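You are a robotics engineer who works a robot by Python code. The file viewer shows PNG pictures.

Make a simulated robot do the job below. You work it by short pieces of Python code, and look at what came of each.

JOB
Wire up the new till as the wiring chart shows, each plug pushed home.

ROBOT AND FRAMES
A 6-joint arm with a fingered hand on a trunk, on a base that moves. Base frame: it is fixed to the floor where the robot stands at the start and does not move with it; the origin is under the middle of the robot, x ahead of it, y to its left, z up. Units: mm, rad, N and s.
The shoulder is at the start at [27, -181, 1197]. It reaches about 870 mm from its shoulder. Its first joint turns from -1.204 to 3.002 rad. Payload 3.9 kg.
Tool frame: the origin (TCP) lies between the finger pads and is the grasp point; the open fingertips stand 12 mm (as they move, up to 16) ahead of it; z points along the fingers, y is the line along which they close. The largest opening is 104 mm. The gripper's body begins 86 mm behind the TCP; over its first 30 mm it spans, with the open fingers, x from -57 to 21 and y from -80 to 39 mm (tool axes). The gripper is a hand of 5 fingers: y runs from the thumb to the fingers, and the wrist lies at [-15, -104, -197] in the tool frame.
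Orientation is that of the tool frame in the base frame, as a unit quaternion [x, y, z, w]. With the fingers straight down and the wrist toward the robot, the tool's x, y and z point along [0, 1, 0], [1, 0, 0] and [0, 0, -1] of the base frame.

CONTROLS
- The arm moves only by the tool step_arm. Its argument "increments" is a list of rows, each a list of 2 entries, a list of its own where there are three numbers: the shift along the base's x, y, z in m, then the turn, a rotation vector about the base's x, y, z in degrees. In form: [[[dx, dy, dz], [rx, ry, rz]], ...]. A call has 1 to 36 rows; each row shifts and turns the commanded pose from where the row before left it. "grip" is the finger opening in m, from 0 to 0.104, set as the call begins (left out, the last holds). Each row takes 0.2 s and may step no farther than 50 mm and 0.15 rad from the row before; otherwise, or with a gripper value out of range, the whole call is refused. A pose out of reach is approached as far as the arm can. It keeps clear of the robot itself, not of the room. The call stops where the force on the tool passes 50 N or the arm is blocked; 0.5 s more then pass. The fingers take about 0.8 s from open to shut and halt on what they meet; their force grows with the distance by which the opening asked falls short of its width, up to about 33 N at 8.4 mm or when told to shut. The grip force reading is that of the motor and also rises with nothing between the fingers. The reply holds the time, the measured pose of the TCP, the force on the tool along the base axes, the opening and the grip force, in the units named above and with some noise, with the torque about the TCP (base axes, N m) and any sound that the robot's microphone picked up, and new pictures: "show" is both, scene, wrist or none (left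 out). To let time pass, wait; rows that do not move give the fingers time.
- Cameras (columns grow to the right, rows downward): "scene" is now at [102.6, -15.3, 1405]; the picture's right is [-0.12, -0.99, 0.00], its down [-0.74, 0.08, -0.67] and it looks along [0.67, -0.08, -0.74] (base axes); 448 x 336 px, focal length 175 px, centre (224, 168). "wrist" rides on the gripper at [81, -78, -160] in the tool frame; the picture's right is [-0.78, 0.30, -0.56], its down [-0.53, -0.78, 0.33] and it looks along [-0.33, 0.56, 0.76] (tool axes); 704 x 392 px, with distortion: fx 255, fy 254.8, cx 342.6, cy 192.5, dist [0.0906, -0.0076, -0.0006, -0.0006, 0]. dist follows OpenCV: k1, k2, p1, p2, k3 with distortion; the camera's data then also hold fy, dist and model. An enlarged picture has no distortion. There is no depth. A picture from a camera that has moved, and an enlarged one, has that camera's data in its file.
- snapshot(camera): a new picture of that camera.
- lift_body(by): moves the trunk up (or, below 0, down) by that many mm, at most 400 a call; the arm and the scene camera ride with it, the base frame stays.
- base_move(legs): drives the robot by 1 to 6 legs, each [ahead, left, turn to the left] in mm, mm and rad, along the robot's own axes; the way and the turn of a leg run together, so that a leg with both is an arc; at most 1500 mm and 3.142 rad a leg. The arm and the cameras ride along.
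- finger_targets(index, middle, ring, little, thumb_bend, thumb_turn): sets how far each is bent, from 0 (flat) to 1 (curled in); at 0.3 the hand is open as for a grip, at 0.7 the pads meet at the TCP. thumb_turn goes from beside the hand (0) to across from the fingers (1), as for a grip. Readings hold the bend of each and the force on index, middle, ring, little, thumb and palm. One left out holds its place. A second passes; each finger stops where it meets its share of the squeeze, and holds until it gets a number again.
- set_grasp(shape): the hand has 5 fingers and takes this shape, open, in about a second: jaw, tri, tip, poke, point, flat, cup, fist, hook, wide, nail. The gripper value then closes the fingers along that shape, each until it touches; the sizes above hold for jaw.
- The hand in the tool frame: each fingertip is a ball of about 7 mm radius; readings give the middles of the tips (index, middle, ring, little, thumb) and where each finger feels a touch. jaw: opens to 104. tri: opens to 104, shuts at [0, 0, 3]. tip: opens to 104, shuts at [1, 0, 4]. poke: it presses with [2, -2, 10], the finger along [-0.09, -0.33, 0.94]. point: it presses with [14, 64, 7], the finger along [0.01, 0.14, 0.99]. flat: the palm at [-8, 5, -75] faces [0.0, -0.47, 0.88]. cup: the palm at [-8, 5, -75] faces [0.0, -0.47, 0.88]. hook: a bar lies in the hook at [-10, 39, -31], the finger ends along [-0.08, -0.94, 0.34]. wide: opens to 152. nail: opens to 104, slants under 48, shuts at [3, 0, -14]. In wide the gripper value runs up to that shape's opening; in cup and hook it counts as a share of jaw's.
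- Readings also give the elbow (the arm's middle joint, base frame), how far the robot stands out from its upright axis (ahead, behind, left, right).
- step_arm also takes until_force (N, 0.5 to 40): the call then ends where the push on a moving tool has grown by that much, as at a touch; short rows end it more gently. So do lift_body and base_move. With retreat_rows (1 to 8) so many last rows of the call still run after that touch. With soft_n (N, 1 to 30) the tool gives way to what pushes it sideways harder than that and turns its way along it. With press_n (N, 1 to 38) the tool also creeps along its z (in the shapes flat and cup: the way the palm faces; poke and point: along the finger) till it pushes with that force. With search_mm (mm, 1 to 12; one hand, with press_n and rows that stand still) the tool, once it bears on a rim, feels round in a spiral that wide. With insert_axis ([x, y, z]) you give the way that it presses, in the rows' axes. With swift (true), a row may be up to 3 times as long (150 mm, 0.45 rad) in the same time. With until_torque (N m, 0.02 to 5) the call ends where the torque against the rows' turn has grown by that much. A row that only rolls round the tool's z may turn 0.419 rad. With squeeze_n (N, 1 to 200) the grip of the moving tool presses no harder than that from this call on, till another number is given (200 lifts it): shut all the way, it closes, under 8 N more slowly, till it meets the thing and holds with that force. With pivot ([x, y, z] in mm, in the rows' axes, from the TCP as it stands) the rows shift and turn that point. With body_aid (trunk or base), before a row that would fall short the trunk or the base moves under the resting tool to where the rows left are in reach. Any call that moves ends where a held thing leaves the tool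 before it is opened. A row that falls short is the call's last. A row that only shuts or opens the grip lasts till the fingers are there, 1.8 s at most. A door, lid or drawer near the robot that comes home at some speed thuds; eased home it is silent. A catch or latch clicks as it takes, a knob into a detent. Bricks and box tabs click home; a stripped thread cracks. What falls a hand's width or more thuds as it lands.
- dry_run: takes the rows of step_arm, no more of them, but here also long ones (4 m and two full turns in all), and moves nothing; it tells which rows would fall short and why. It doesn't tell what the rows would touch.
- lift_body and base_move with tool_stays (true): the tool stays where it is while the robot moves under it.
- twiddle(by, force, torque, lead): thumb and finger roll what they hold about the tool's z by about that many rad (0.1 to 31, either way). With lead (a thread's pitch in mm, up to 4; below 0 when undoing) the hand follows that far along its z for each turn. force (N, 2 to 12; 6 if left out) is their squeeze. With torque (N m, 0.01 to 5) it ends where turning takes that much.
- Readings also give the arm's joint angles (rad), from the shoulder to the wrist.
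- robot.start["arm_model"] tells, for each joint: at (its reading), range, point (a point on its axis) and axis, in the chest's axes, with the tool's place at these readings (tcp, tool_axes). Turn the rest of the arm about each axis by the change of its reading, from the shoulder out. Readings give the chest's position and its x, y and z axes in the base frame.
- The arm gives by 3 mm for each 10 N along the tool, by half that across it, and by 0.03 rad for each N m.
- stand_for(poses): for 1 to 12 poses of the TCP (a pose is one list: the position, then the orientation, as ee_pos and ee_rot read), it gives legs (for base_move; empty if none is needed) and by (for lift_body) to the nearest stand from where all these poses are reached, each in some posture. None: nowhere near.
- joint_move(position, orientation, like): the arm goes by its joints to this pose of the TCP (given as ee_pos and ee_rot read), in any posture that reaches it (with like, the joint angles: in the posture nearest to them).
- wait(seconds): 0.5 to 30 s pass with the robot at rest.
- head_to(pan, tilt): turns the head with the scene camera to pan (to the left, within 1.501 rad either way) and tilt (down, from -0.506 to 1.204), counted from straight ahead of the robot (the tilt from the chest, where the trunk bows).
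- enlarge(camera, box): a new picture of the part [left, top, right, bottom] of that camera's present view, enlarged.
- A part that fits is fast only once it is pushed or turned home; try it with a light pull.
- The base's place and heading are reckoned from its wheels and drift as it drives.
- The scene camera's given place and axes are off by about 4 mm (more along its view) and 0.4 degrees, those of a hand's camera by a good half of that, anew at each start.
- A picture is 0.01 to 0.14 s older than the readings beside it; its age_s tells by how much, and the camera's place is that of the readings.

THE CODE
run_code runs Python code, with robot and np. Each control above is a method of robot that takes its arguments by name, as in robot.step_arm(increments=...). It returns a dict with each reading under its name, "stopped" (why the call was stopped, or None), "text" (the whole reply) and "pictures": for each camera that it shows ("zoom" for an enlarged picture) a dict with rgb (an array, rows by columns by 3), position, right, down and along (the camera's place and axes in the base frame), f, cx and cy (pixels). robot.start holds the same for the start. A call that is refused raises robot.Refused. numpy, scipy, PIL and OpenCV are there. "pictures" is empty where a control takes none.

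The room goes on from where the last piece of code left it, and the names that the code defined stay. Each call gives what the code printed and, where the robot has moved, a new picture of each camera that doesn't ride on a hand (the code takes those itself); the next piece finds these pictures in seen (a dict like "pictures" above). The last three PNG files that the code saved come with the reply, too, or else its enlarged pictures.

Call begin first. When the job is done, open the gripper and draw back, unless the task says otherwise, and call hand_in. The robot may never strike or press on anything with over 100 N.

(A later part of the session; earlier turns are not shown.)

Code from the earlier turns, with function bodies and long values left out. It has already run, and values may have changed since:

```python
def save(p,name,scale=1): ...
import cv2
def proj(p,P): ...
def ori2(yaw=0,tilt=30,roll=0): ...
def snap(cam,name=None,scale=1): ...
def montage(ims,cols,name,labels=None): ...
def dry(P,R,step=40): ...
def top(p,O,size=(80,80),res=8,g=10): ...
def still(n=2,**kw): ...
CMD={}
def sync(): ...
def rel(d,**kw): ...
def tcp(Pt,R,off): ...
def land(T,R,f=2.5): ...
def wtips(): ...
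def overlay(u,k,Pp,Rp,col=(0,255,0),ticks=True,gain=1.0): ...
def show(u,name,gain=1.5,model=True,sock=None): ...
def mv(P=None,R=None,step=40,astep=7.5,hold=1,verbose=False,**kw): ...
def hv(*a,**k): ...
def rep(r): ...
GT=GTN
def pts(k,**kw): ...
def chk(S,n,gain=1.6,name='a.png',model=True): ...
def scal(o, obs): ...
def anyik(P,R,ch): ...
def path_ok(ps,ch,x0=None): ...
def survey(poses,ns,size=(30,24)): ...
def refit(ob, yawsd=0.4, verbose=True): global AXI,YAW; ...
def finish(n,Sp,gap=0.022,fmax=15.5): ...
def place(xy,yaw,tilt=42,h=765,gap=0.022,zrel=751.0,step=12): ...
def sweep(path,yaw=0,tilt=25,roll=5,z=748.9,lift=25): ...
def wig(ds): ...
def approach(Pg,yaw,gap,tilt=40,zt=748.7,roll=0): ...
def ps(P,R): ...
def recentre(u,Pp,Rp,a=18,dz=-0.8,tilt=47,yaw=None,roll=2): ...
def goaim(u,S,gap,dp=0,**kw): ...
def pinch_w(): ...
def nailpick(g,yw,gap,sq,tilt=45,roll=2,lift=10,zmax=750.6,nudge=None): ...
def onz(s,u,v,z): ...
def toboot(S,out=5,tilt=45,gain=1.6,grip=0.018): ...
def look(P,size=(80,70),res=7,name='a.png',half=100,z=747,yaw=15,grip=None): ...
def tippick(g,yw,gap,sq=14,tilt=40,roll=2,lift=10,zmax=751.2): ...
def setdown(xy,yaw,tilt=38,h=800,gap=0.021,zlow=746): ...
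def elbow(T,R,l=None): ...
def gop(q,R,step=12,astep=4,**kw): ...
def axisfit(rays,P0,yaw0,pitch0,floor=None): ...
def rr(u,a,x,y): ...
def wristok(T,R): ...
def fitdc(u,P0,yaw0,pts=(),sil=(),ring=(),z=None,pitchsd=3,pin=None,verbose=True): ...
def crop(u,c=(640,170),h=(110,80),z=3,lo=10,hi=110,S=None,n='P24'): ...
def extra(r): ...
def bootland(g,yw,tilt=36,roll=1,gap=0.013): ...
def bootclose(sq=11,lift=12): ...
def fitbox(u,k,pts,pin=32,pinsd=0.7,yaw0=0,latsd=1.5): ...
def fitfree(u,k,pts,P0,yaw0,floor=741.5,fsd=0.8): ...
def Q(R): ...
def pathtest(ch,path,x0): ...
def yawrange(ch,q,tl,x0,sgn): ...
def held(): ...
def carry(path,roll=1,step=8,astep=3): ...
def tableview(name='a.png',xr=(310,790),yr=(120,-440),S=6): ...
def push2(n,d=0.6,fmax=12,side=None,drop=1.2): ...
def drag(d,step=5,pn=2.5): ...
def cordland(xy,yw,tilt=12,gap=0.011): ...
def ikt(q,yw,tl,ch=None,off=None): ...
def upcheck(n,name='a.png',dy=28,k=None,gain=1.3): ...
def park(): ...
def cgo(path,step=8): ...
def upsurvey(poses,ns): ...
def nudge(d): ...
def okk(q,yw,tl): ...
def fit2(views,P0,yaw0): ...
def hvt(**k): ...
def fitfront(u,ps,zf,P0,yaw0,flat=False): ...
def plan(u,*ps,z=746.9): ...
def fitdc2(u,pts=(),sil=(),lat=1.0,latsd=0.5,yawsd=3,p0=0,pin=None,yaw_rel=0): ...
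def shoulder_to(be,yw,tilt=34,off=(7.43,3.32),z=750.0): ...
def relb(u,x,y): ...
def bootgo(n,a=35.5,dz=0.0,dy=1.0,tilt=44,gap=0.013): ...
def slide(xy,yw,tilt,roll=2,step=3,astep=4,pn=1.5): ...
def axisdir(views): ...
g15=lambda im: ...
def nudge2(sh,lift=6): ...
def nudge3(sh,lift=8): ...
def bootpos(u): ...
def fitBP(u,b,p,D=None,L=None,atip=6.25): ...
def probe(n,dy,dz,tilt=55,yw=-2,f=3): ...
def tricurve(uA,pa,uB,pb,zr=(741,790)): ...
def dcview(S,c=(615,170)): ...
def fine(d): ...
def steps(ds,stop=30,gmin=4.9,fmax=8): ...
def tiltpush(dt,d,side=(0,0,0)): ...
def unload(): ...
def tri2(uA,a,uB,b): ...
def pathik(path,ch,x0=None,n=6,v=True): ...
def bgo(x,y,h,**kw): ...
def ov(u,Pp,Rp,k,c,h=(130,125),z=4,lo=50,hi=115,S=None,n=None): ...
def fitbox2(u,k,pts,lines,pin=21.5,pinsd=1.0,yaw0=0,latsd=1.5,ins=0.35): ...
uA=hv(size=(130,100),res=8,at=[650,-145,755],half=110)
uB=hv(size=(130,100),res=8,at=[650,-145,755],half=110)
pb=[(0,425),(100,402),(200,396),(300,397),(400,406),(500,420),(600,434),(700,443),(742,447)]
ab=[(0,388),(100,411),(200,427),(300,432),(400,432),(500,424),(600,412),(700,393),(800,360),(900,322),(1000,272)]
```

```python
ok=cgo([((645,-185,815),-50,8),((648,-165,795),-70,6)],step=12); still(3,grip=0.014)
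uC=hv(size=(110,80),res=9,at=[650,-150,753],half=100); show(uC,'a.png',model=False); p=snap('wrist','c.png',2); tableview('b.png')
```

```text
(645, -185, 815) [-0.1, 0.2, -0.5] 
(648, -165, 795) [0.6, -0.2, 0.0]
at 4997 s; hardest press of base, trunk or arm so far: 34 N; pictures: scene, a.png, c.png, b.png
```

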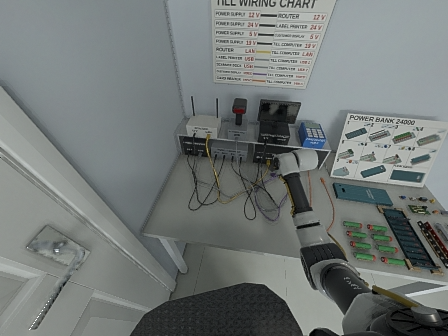

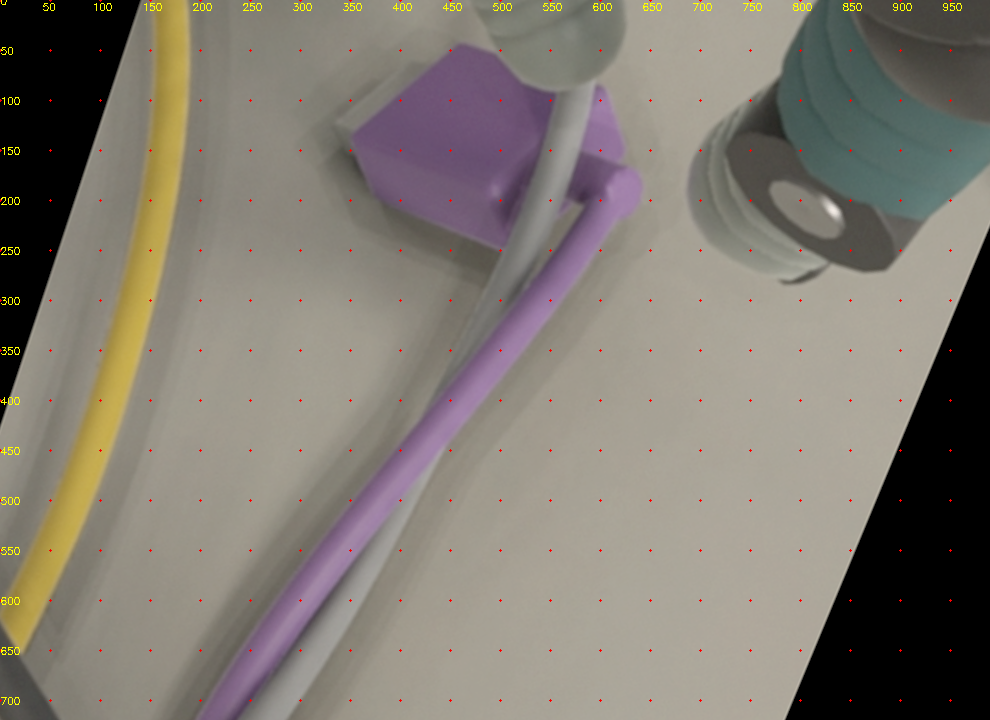

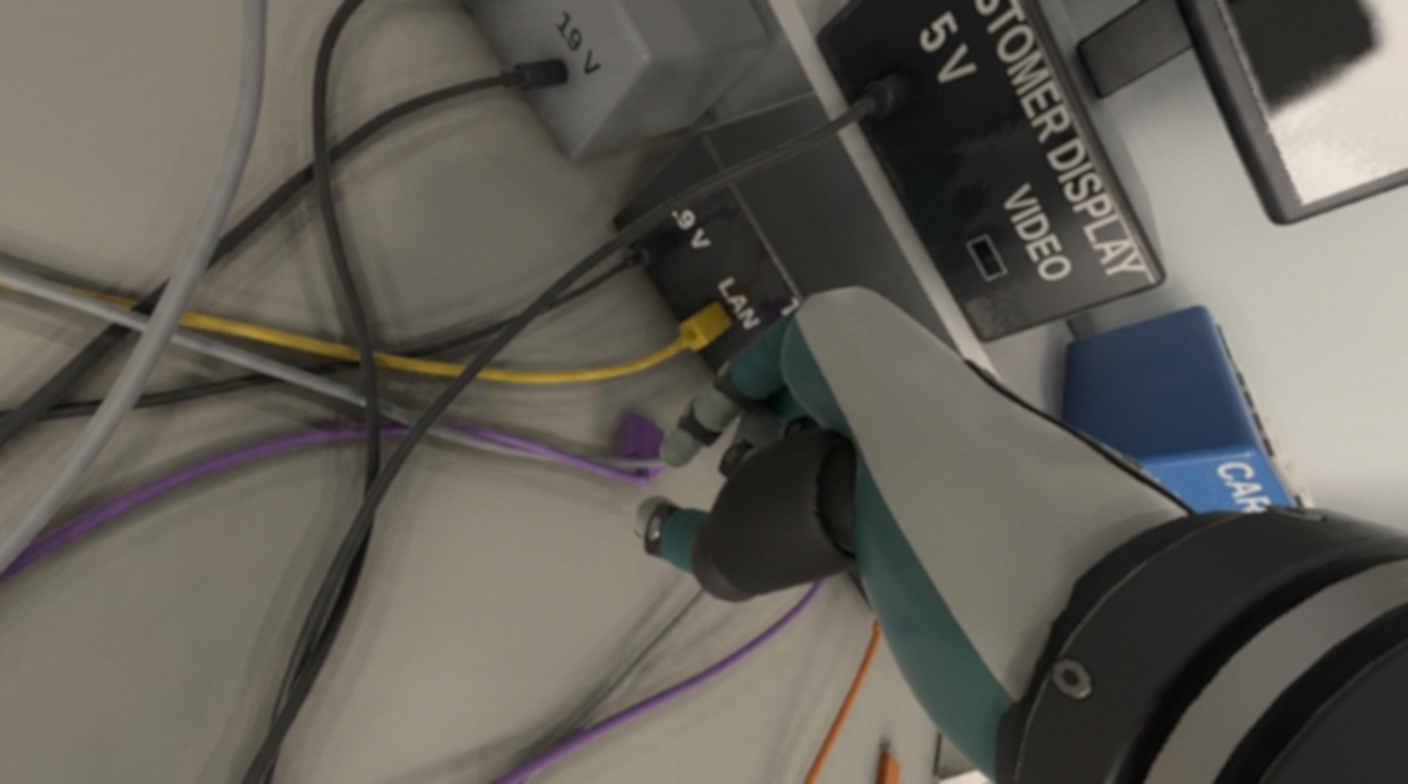

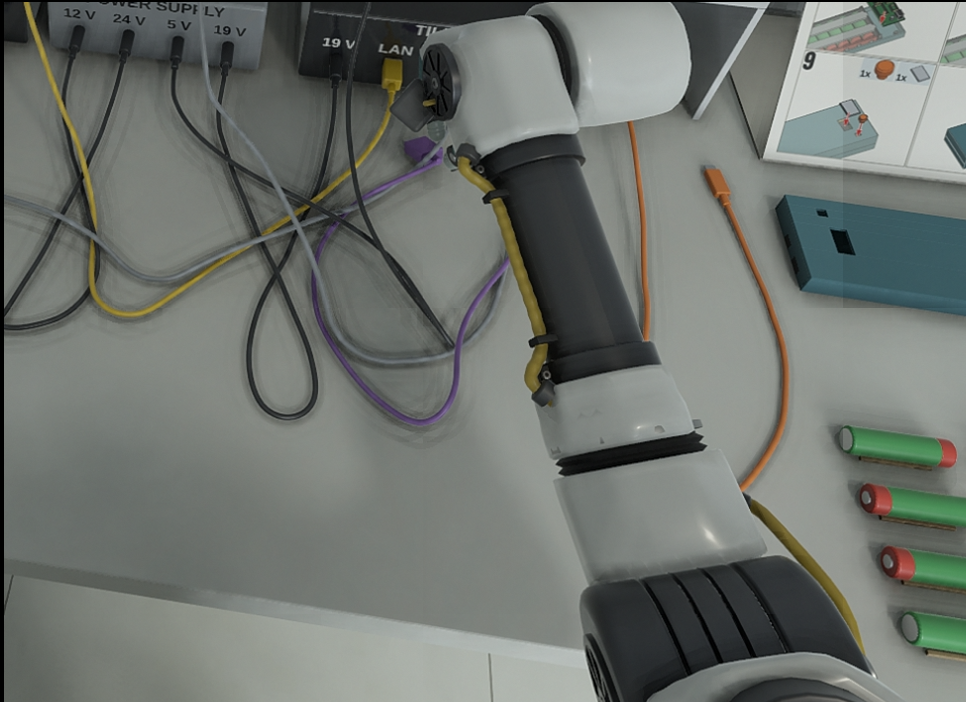

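```python
print('boot end',tri2(uC,(617,190),uB,(742,447)),tri2(uC,(617,190),uA,(742,350)))
pc=[(617,190),(560,272),(500,350),(450,412),(400,477),(350,540),(300,603),(260,658),(222,715)]
Xp=tricurve(uC,pc[1:-1],uB,pb)
print(); Xa=tricurve(uC,[(575,110),(545,190),(510,270),(480,330),(400,510),(350,590),(290,685)],uB,ab)
print(uA['position'],uB['position'],uC['position'])
```

```text
boot end (array([ 663. , -170.6,  757.2]), 1.0) (array([ 662.8, -170.3,  758.3]), 0.1)
(560, 272) [ 656.9 -160.8  755. ] 0.2
(500, 350) [ 650.  -150.7  754.5] 1.3
(450, 412) [ 645.  -142.7  754. ] 0.6
(400, 477) [ 639.2 -134.8  754.5] 1.1
(350, 540) [ 634.9 -127.5  753. ] 0.9
(300, 603) [ 630.9 -120.3  751. ] 1.0
(260, 658) [ 627.5 -114.6  749. ] 1.2

(575, 110) [ 671.9 -168.8  763. ] 1.0
(545, 190) [ 665.8 -162.6  758.5] 1.5
(510, 270) [ 659.3 -155.6  755. ] 1.2
(480, 330) [ 654.8 -150.2  752. ] 0.8
(400, 510) [ 638.  -134.1  749.5] 1.0
(350, 590) [ 631.8 -126.   748. ] 0.8
(290, 685) [ 624.1 -116.6  747.5] 1.1
[ 510.88 -185.16  977.11] [ 532.72 -259.92  960.78] [ 536.02 -103.82  947.25]
at 4997 s; hardest press of base, trunk or arm so far: 34 N; pictures: none, as the robot has not moved
```

```python
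ok=cgo([((642.5,-139,780),-74,5),((642.5,-139,764),-74,5)],step=8)
e=np.array([642.5,-139,764])-pinch_w(); print(e)
r=rel([e[0],e[1],e[2]-10],step=2,until_force=2); rep(r)
u=hv(size=(80,60),res=10); im=show(u,None,model=False)
for X in list(Xp[:5]): c=proj(u,X)[0]; cv2.circle(im,(int(c[0]),int(c[1])),3,(0,255,0),-1)
save(dict(rgb=im),'a.png')
```

```text
(642.5, -139, 780) [0.3, -1.1, -0.9] 
(642.5, -139, 764) [0.3, -0.1, -0.4] 
[1.08 0.58 2.27]
pos [643.5, -139.5, 760.4] F [-0.1, 0.2, 0.3] gap 14.0 ff [0.0, 0.0, 0.0, 0.0, 0.1] mid [ 642.52 -139.58  756.93]
at 5001 s; hardest press of base, trunk or arm so far: 34 N; pictures: scene, a.png
```

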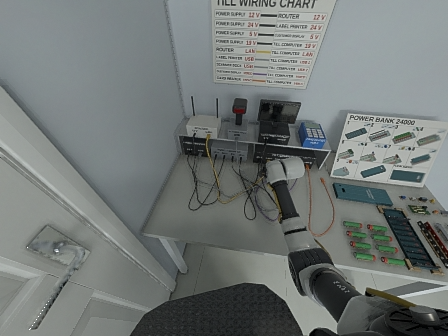

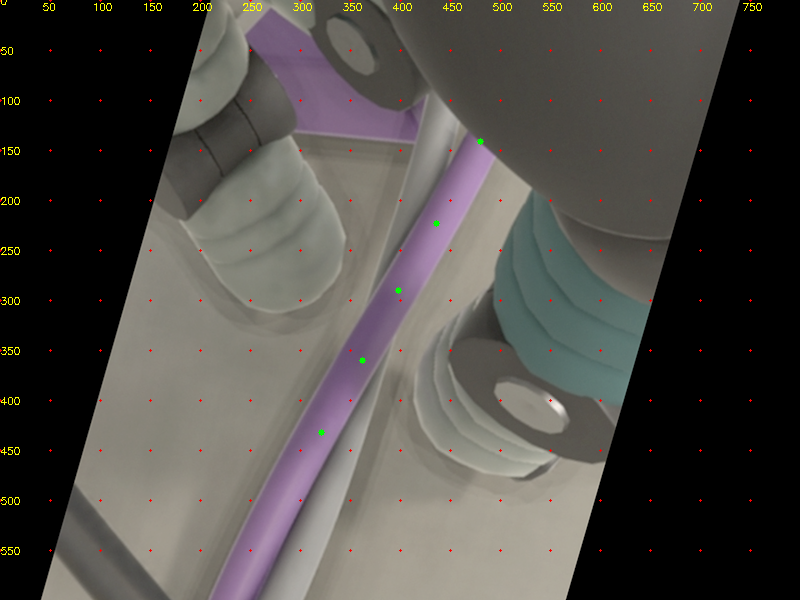

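```python
r=rel([0,0,-2.2],step=1.2); r=still(2); rep(r)
r=still(7,grip=0.0,squeeze_n=6); rep(r); u0=hv(size=(80,60),res=10)
r=rel([-4,-3,7],step=2); rep(r); u1=hv(size=(80,60),res=10); montage([show(x,None,model=False) for x in (u0,u1)],2,'a.png')
```

```text
pos [643.6, -137.9, 758.1] F [-0.44, 0.29, 0.12] gap 14.0 ff [0.0, 0.0, 0.1, 0.0, 0.0] mid [ 642.62 -137.98  754.63]  
pos [643.6, -138.0, 758.1] F [0.13, 0.01, 0.16] gap 0.0 ff [0.0, 0.0, 0.1, 0.0, 0.1] mid [ 641.45 -137.27  754.5 ]  
pos [638.8, -142.3, 763.8] F [1.2, -0.3, 0.0] gap 0.0 ff [0.0, 0.1, 0.0, 0.0, 0.0] mid [ 637.32 -141.68  759.79]
at 5006 s; hardest press of base, trunk or arm so far: 34 N; pictures: scene, a.png
```

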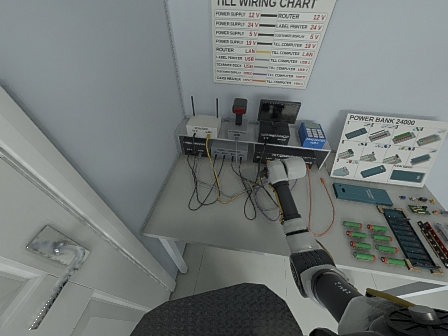

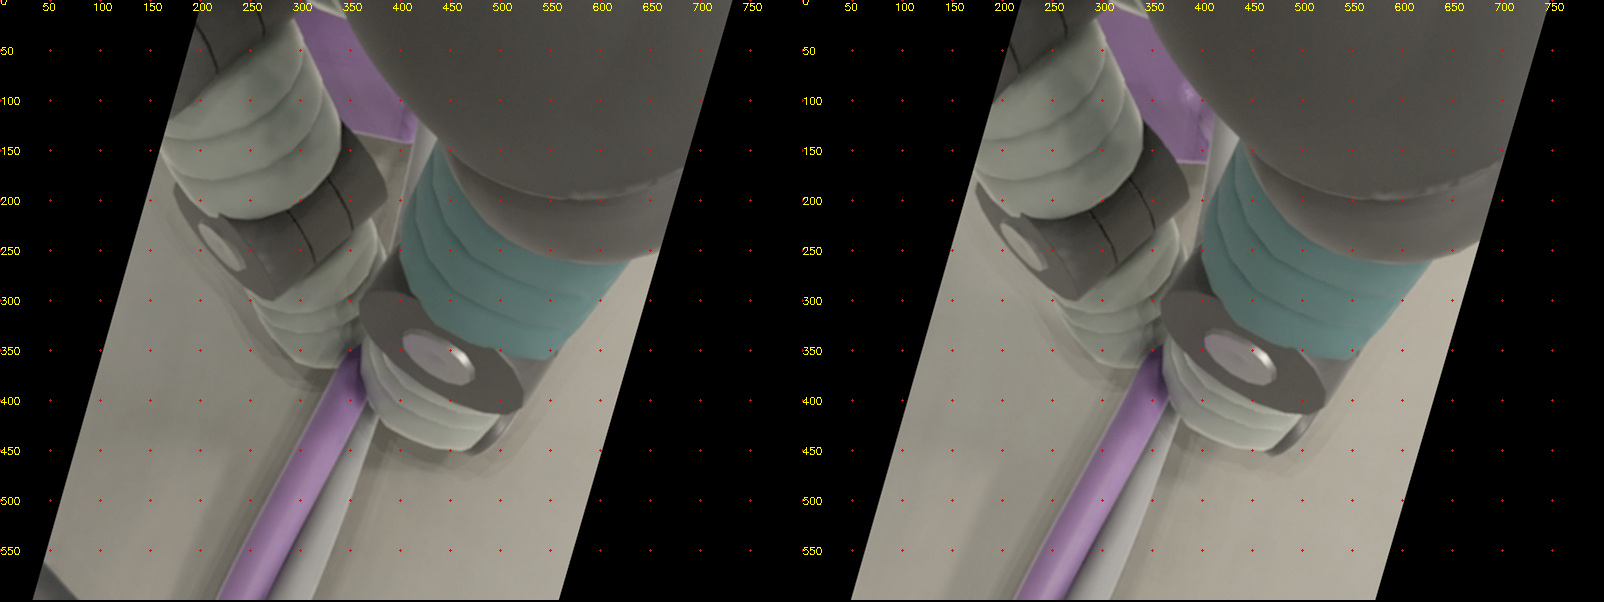

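```python
r=rel([-10,-7,2],step=2); r=still(3); rep(r); u1=hv(size=(110,80),res=8); show(u1,'a.png',model=False); p=snap('wrist','c.png',2)
```

```text
pos [629.2, -148.3, 766.6] F [0.41, -0.53, 0.01] gap 0.0 ff [0.0, 0.0, 0.0, 0.0, 0.0] mid [ 627.72 -147.68  762.59]
at 5009 s; hardest press of base, trunk or arm so far: 34 N; pictures: scene, a.png, c.png
```

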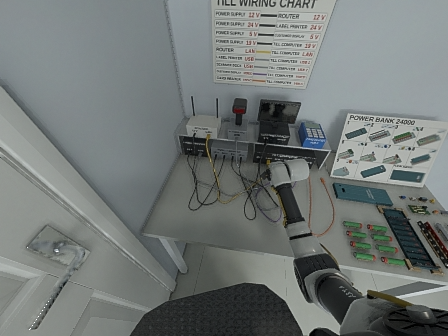

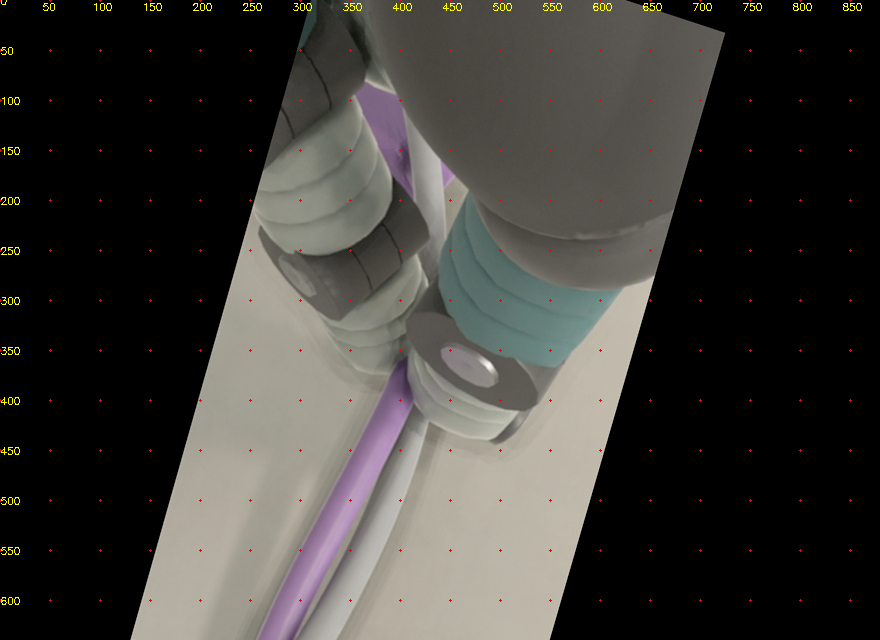

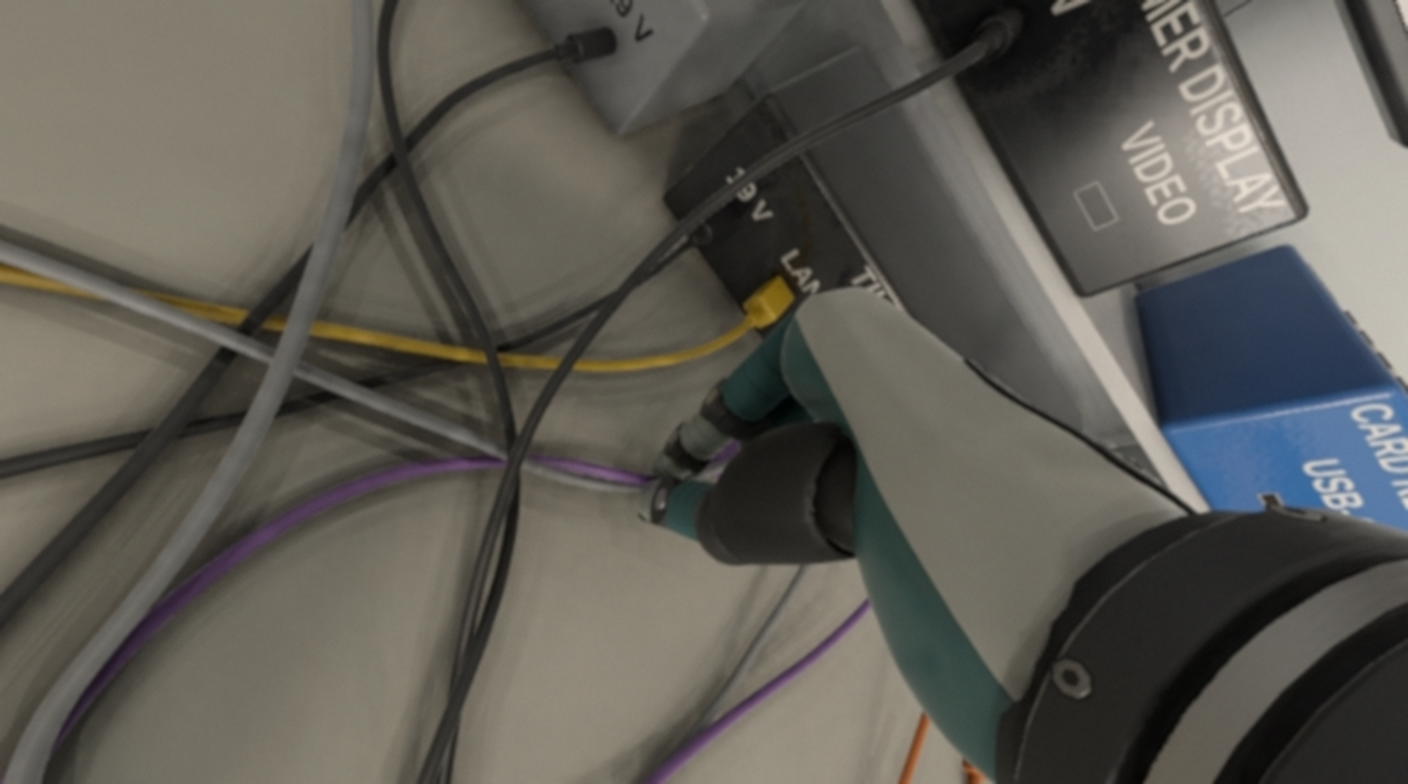

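```python
for q,yw in (((627,-147,767),-95),((627,-146,770),-118)):
    R=ori2(yw,5,2); T=tcp(q,R,GT); print(dry(T,R)[:80],elbow(T,R))
ok=cgo([((627,-147,767),-95,5),((627,-146,770),-118,5)],step=6); r=still(3); rep(r)
u1=hv(size=(110,80),res=8); show(u1,'a.png',model=False); p=snap('wrist','c.png',2)
```

```text
every row is in reach (1.48, 898)
every row is in reach (1.34, 906)
(627, -147, 767) [0.0, -1.2, 0.6] 
(627, -146, 770) [-0.1, 0.8, 0.3] 
pos [625.9, -146.4, 772.5] F [-0.05, 0.0, -0.29] gap 0.0 ff [0.1, 0.0, 0.1, 0.0, 0.1] mid [ 625.26 -144.92  768.5 ]
at 5015 s; hardest press of base, trunk or arm so far: 34 N; pictures: scene, a.png, c.png
```

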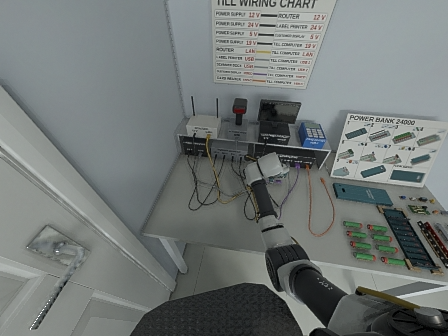

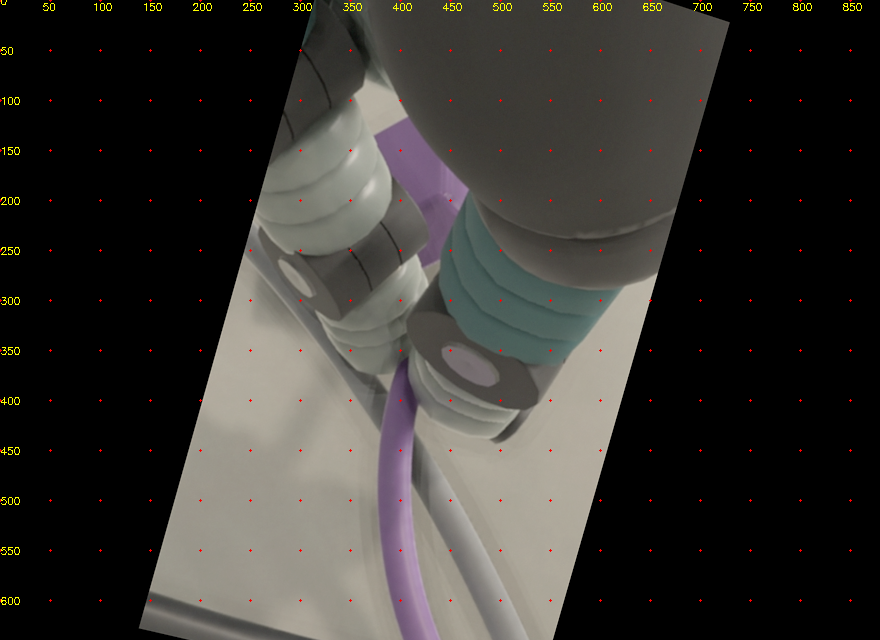

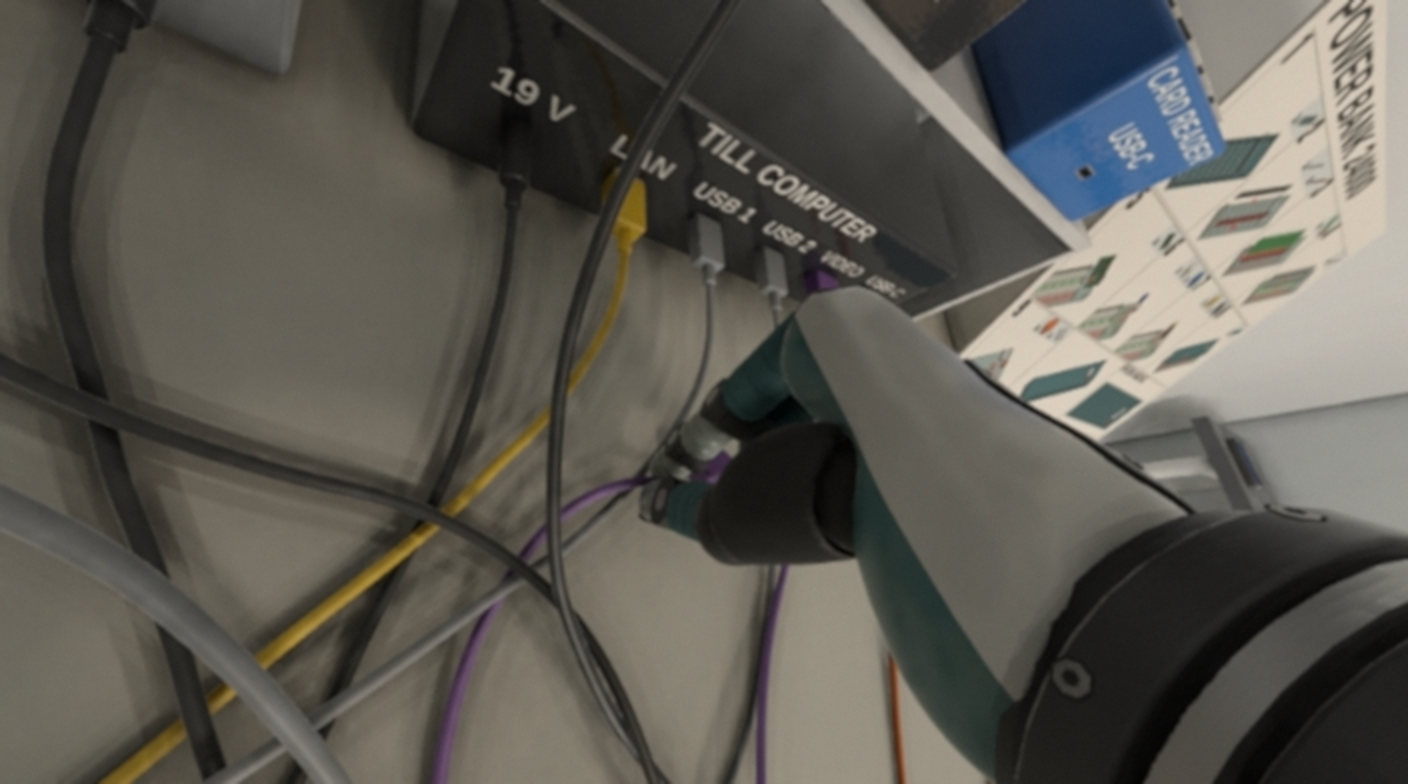

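```python
ok=cgo([((620,-158,768),-118,5),((618,-162,760),-112,5)],step=4)
r=mv(tcp([618,-162,753],CMD['R'],GT),step=2,until_force=2); rep(r)
u0=hv(size=(110,80),res=7)
r=still(5,grip=0.014); rel([0,0,30],step=6)
ok=cgo([((640,-215,815),-70,8),((650,-195,820),-30,12)],step=15)
u1=hv(size=(130,100),res=7,at=[620,-180,748],half=110); montage([show(x,None,model=False) for x in (u0,u1)],2,'a.png'); p=snap('wrist','c.png',2)
```

```text
(620, -158, 768) [-0.3, -0.6, -0.6] 
(618, -162, 760) [-0.3, -0.4, 0.8] 
pos [616.4, -163.8, 757.0] F [0.9, 0.3, 0.3] gap 0.0 ff [0.1, 0.0, 0.0, 0.0, 0.1] mid [ 615.61 -162.38  753.  ]  
(640, -215, 815) [-0.2, 0.5, -0.5] 
(650, -195, 820) [-0.7, -0.5, -0.5]
at 5028 s; hardest press of base, trunk or arm so far: 34 N; pictures: scene, a.png, c.png
```

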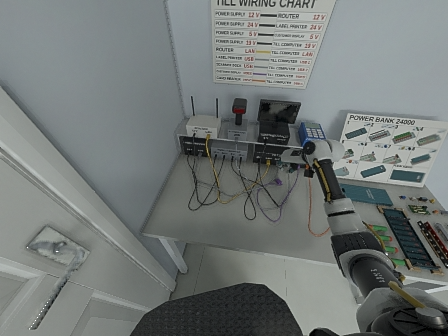

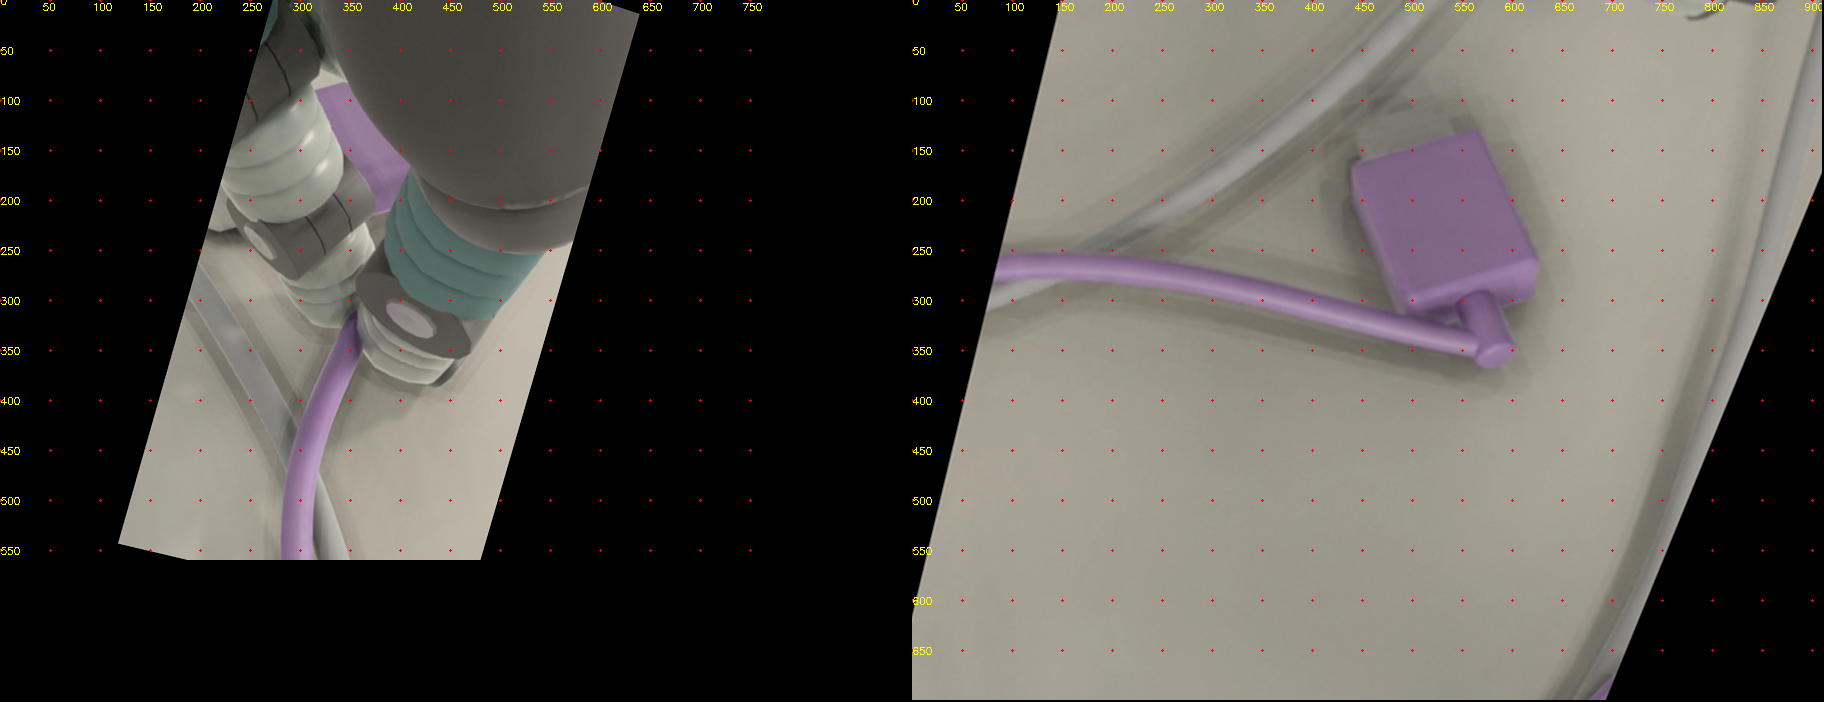

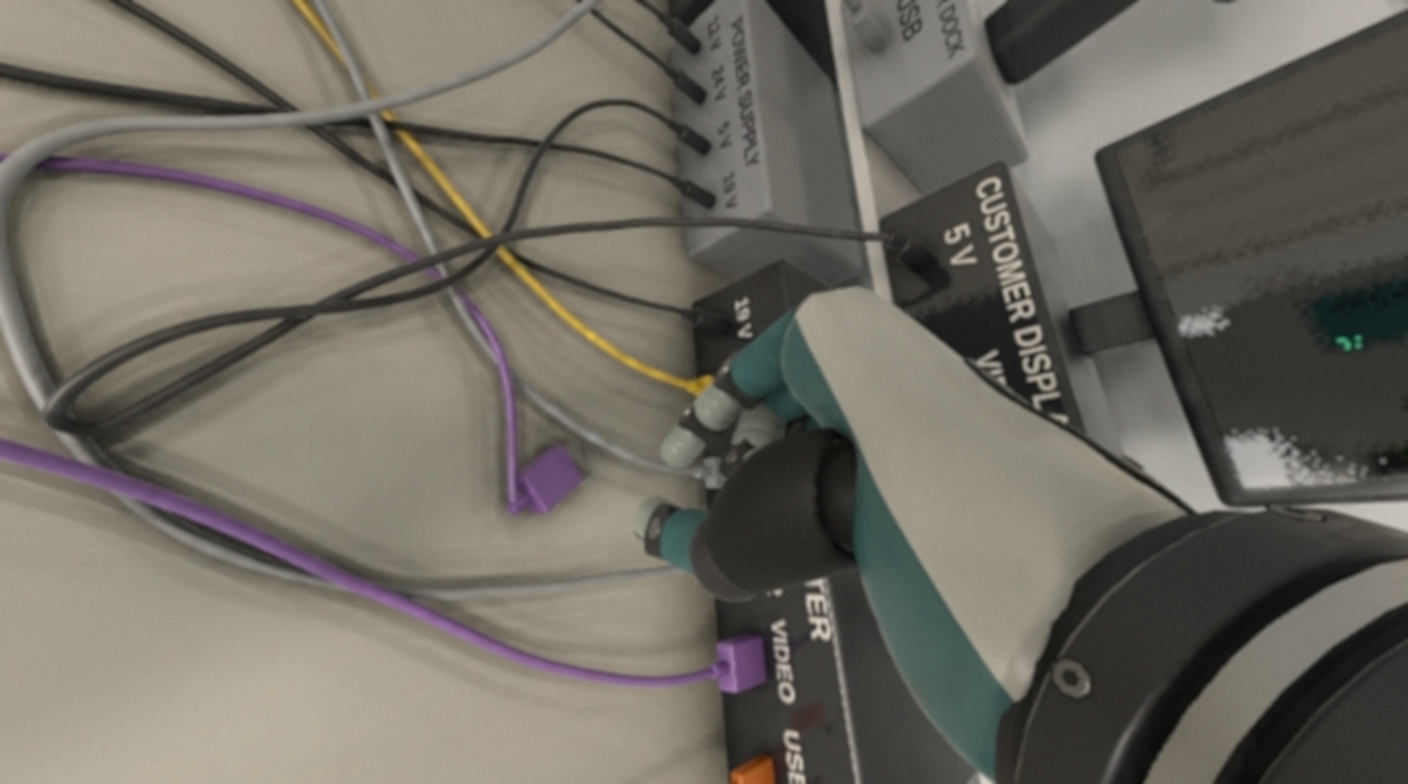

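```python
u=u1
Pp,Rp=fitfree(u,'vid',pts('vid',ftl=(441,166),ftr=(565,131),rtr=(626,259),rtl=(495,296),rbr=(622,295),boot=(583,352)),np.array([645,-180,747.]),20)
im=top(u['src'],[630,-180,749],(120,90),8)
save(dict(rgb=im),'a.png'); save(dict(rgb=overlay(u,'vid',Pp,Rp,gain=1.4)),'b.png')
```

```text
front [ 653.3  -177.62  746.18] ypr [34.82 -5.64 -1.14] a17 [ 639.41 -187.28  747.85] res [-0.7 -0.7  0.  -0.8 -0.2 -1.  -0.6 -0.2  0.6  1.8  0.8  0.7 -0.9 -0.3]
at 5028 s; hardest press of base, trunk or arm so far: 34 N; pictures: a.png, b.png
```

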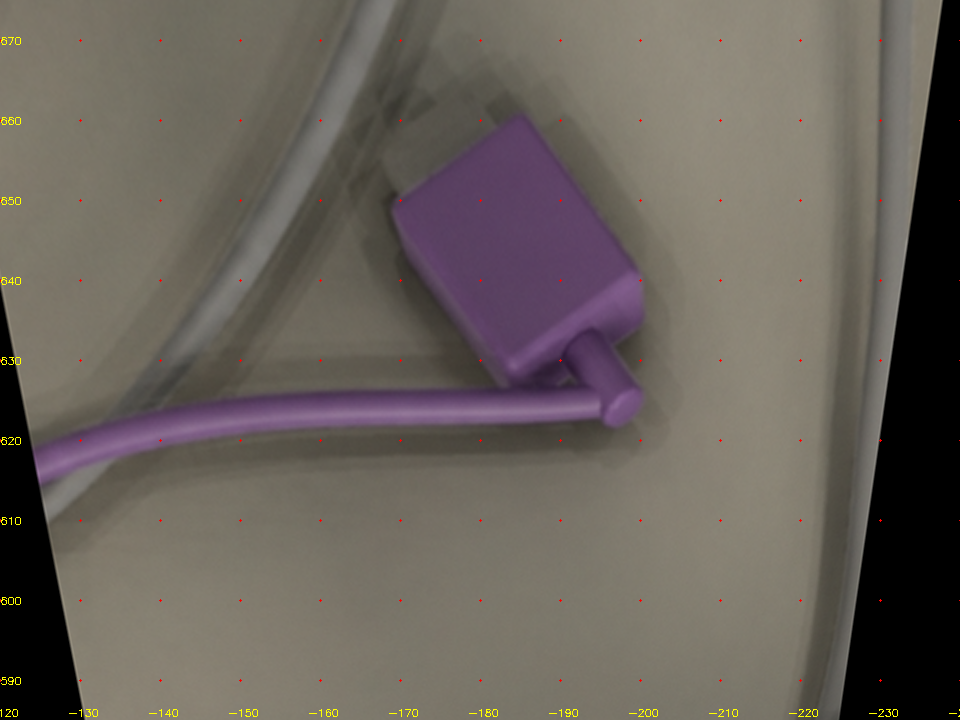

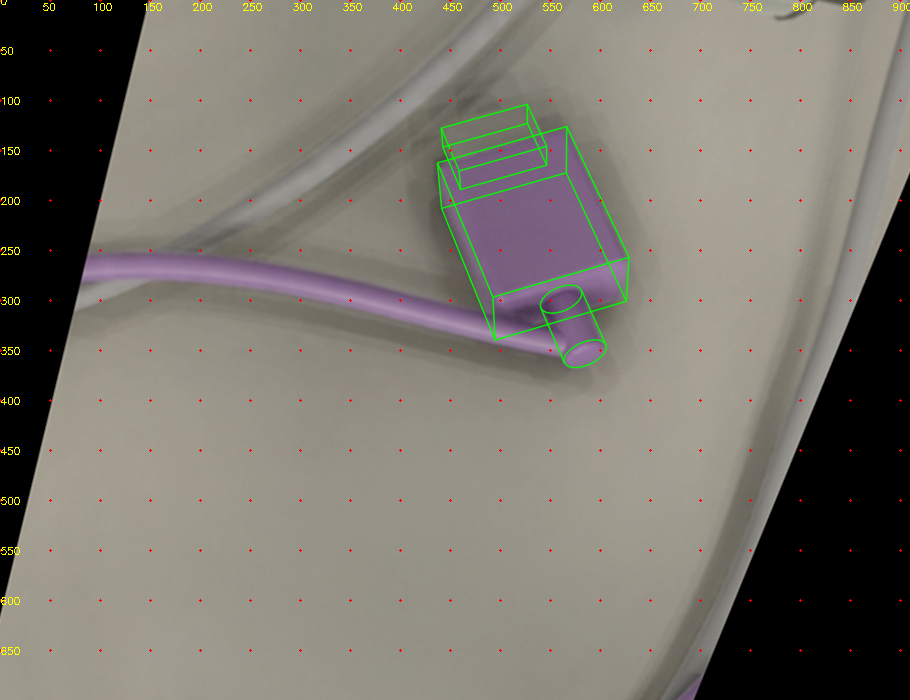

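```python
g=Pp-Rp[:,0]*7.5; print(g)
for yw in (35,25):
  for tl in (15,25):
    R=ori2(yw,tl,1); T=tcp([g[0],g[1],749.5],R,GT); print(yw,tl,dry(T,R)[:40],elbow(T,R),wristok(T,R))
T,Rg=approach(g,34,0.027,tilt=20,roll=1,zt=749.5); print(wtips())
u=hv(size=(90,70),res=9,at=g); show(u,'a.png',model=False)
```

```text
[ 647.17 -181.88  746.92]
35 15 would fall short: row 8, 9 (row 8: the a (-1, 0) (np.True_, array([ 678., -291.,  945.]), 79)
35 25 would fall short: row 9 (row 9: the arm  (-1, 0) (np.True_, array([ 650., -310.,  936.]), 105)
25 15 would fall short: row 8 (row 8: the arm  (-1, 0) (np.True_, array([ 659., -294.,  945.]), 98)
25 25 every row is in reach (0.72, 1010) (np.True_, array([ 628., -309.,  936.]), 128)
Traceback (most recent call last):
  File "code783", line 5, in <module>
    T,Rg=approach(g,34,0.027,tilt=20,roll=1,zt=749.5); print(wtips())
         ~~~~~~~~^^^^^^^^^^^^^^^^^^^^^^^^^^^^^^^^^^^^
  File "code155", line 5, in approach
    if 'short' in t: raise RuntimeError(t)
                     ^^^^^^^^^^^^^^^^^^^^^
RuntimeError: would fall short: row 9 (row 9: the arm is stretched; short by 8.0 mm and 0.122 rad; the last pose is in reach with the trunk moved by -150.0 mm; with body_aid the robot looks for a place from which the rows are in reach)
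at 5028 s; hardest press of base, trunk or arm so far: 34 N; pictures: scene
```

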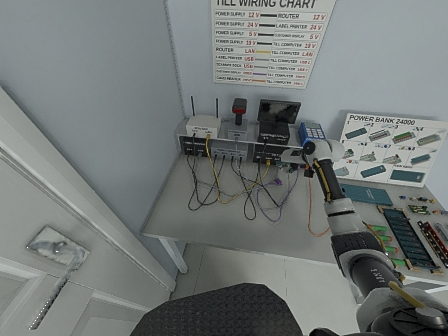

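```python
T,Rg=approach(g,25,0.028,tilt=29,roll=1,zt=749.5); print(wtips())
land(T,Rg,f=2); rep(still(3))
u=hv(size=(90,70),res=9,at=g); show(u,'a.png',model=False); print(Rp.T@(wtips()[0]-Pp),Rp.T@(wtips()[1]-Pp))
```

```text
(array([ 638.32, -161.85,  763.27]), array([ 656.04, -201.26,  763.12]))
landed [0.59 0.82 0.45] tips [ 638.63 -161.36  749.32] [ 656.33 -200.78  749.26]
pos [646.4, -181.3, 752.8] F [-0.46, 0.1, 0.87] gap 28.1 ff [0.0, 0.0, 0.0, 0.0, 0.9] mid [ 647.48 -181.17  749.19] touch: [-, -, -, -, [2.5, -24.9, 11.9]] 
[-3.05 21.66  3.29] [-10.98 -20.78   1.6 ]
at 5035 s; hardest press of base, trunk or arm so far: 34 N; pictures: scene, a.png
```

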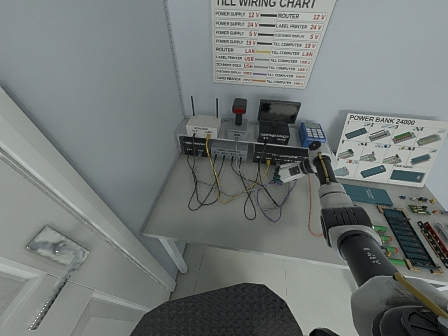

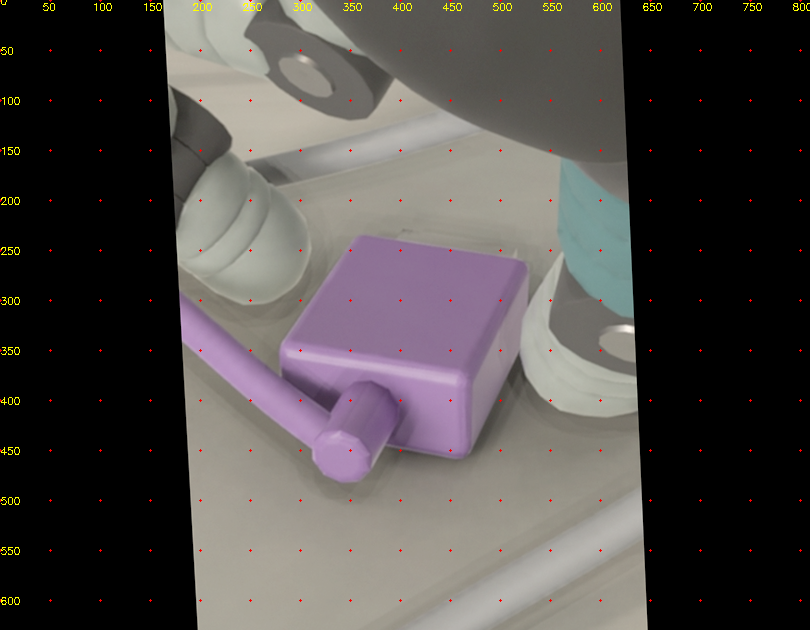

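```python
rel([-1.6,-0.9,0],step=2)
r=still(7,grip=0.0,squeeze_n=9,press_n=1.5,insert_axis=[0,0,-1]); rep(r); sync(); u0=hv(size=(90,70),res=7)
if held():
    slide([652,-193],-2,27); u1=hv(size=(90,70),res=7)
    if held(): slide([658,-203],-28,25)
u2=hv(size=(90,70),res=7); montage([show(x,None,model=False) for x in (u0,u1,u2)],3,'a.png')
```

```text
pos [644.5, -182.1, 752.2] F [-0.02, 0.01, 1.38] gap 17.3 ff [3.6, 0.2, 0.0, 0.0, 5.2] mid [ 646.75 -182.31  749.09] touch: [[-0.1, 9.6, 4.1], -, -, -, [1.4, -13.7, 5.0]] 
pos [650.7, -193.3, 753.5] F [-0.1, -0.2, 2.3] gap 20.0 ff [3.9, 0.0, 0.0, 0.1, 6.6] mid [ 652.48 -194.47  750.29] touch: [[-0.2, 11.0, 3.8], -, -, -, [1.9, -14.2, 5.5]] 
None
pos [656.9, -202.2, 753.2] F [1.0, 0.0, 0.5] gap 18.1 ff [3.8, 0.0, 0.0, 0.1, 4.5] mid [ 657.73 -203.26  749.72] touch: [[0.2, 11.0, 4.0], -, -, -, [0.7, -12.2, 2.8]] 
None
at 5044 s; hardest press of base, trunk or arm so far: 34 N; pictures: scene, a.png
```

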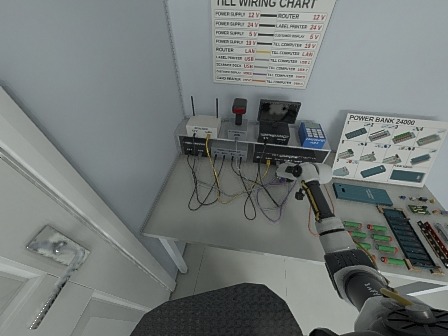

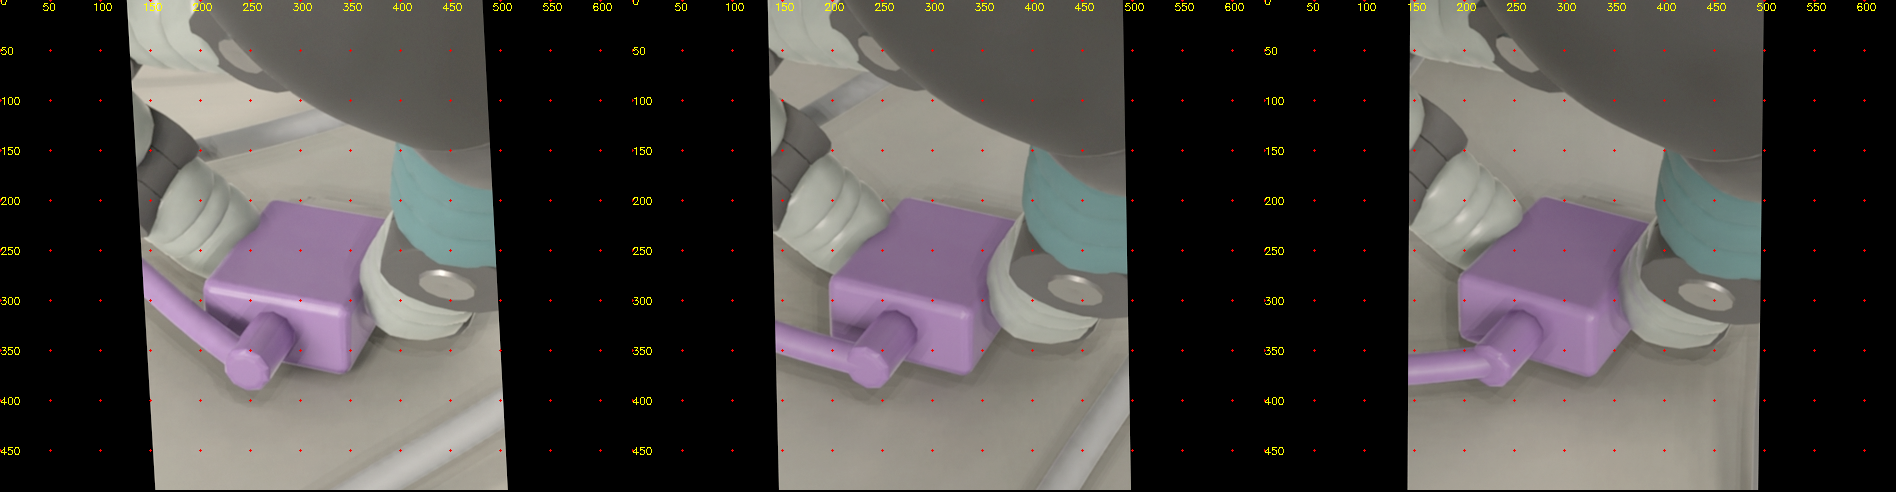

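```python
r=still(5,grip=0.028); rel([0,0,16],step=5)
Rg=ori2(-28,36,1); mv(tcp([651,-199.5,770],Rg,GT),Rg,step=5,astep=4)
u=hv(size=(90,70),res=10,at=[652,-200,748]); show(u,'a.png',model=False)
```

```text
at 5049 s; hardest press of base, trunk or arm so far: 34 N; pictures: scene, a.png
```

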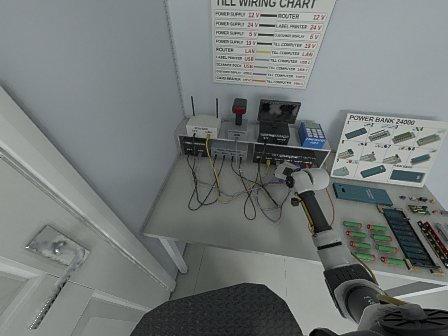

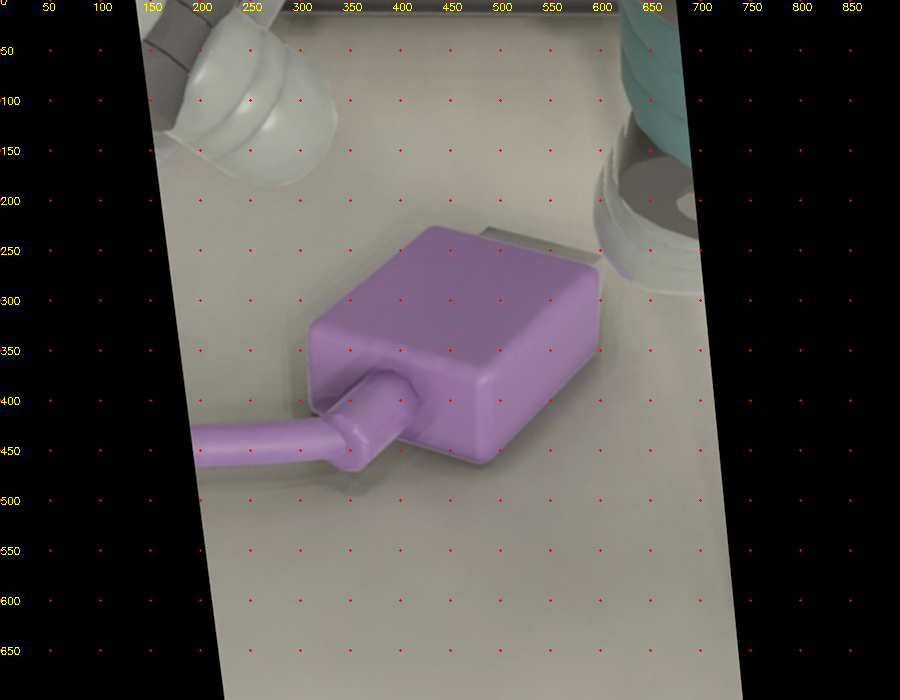

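```python
Pp,Rp=fitfree(u,'vid',pts('vid',ftl=(432,226),ftr=(598,268),rtr=(483,376),rtl=(310,325),rbr=(484,463),rbl=(311,408)),np.array([667,-208,747.]),-28)
yw=float(np.degrees(np.arctan2(Rp[1,0],Rp[0,0]))); g=Pp-Rp[:,0]*19.5; print(g,yw)
Rg=ori2(yw,37,1); T=tcp([g[0],g[1],749.5],Rg,GT); mv(T+[0,0,14],Rg,step=4); mv(T+[0,0,12],Rg); land(T,Rg,f=2); rep(still(3))
u=hv(size=(90,70),res=10,at=g); show(u,'a.png',model=False); print(Rp.T@(wtips()[0]-Pp),Rp.T@(wtips()[1]-Pp))
```

```text
front [ 668.96 -207.45  745.68] ypr [-30.32  -1.03   0.28] a17 [ 654.29 -198.87  745.99] res [ 0.3 -0.9  0.5 -0.5  0.8 -0.7 -0.8 -0.8 -0.4  1.  -0.4  1.5 -1.6  0.1]
[ 652.13 -197.6   746.03] -30.321273189390702
landed [-0.7   1.76  0.56] tips [ 663.07 -176.83  749.77] [ 640.45 -214.93  750.31]
pos [650.2, -194.4, 752.8] F [-0.04, -0.4, 0.23] gap 26.2 ff [0.0, 0.0, 0.0, 0.0, 0.2] mid [ 651.77 -195.69  750.05]  
[-20.68  23.56   3.57] [-20.92 -20.75   4.4 ]
at 5054 s; hardest press of base, trunk or arm so far: 34 N; pictures: scene, a.png
```

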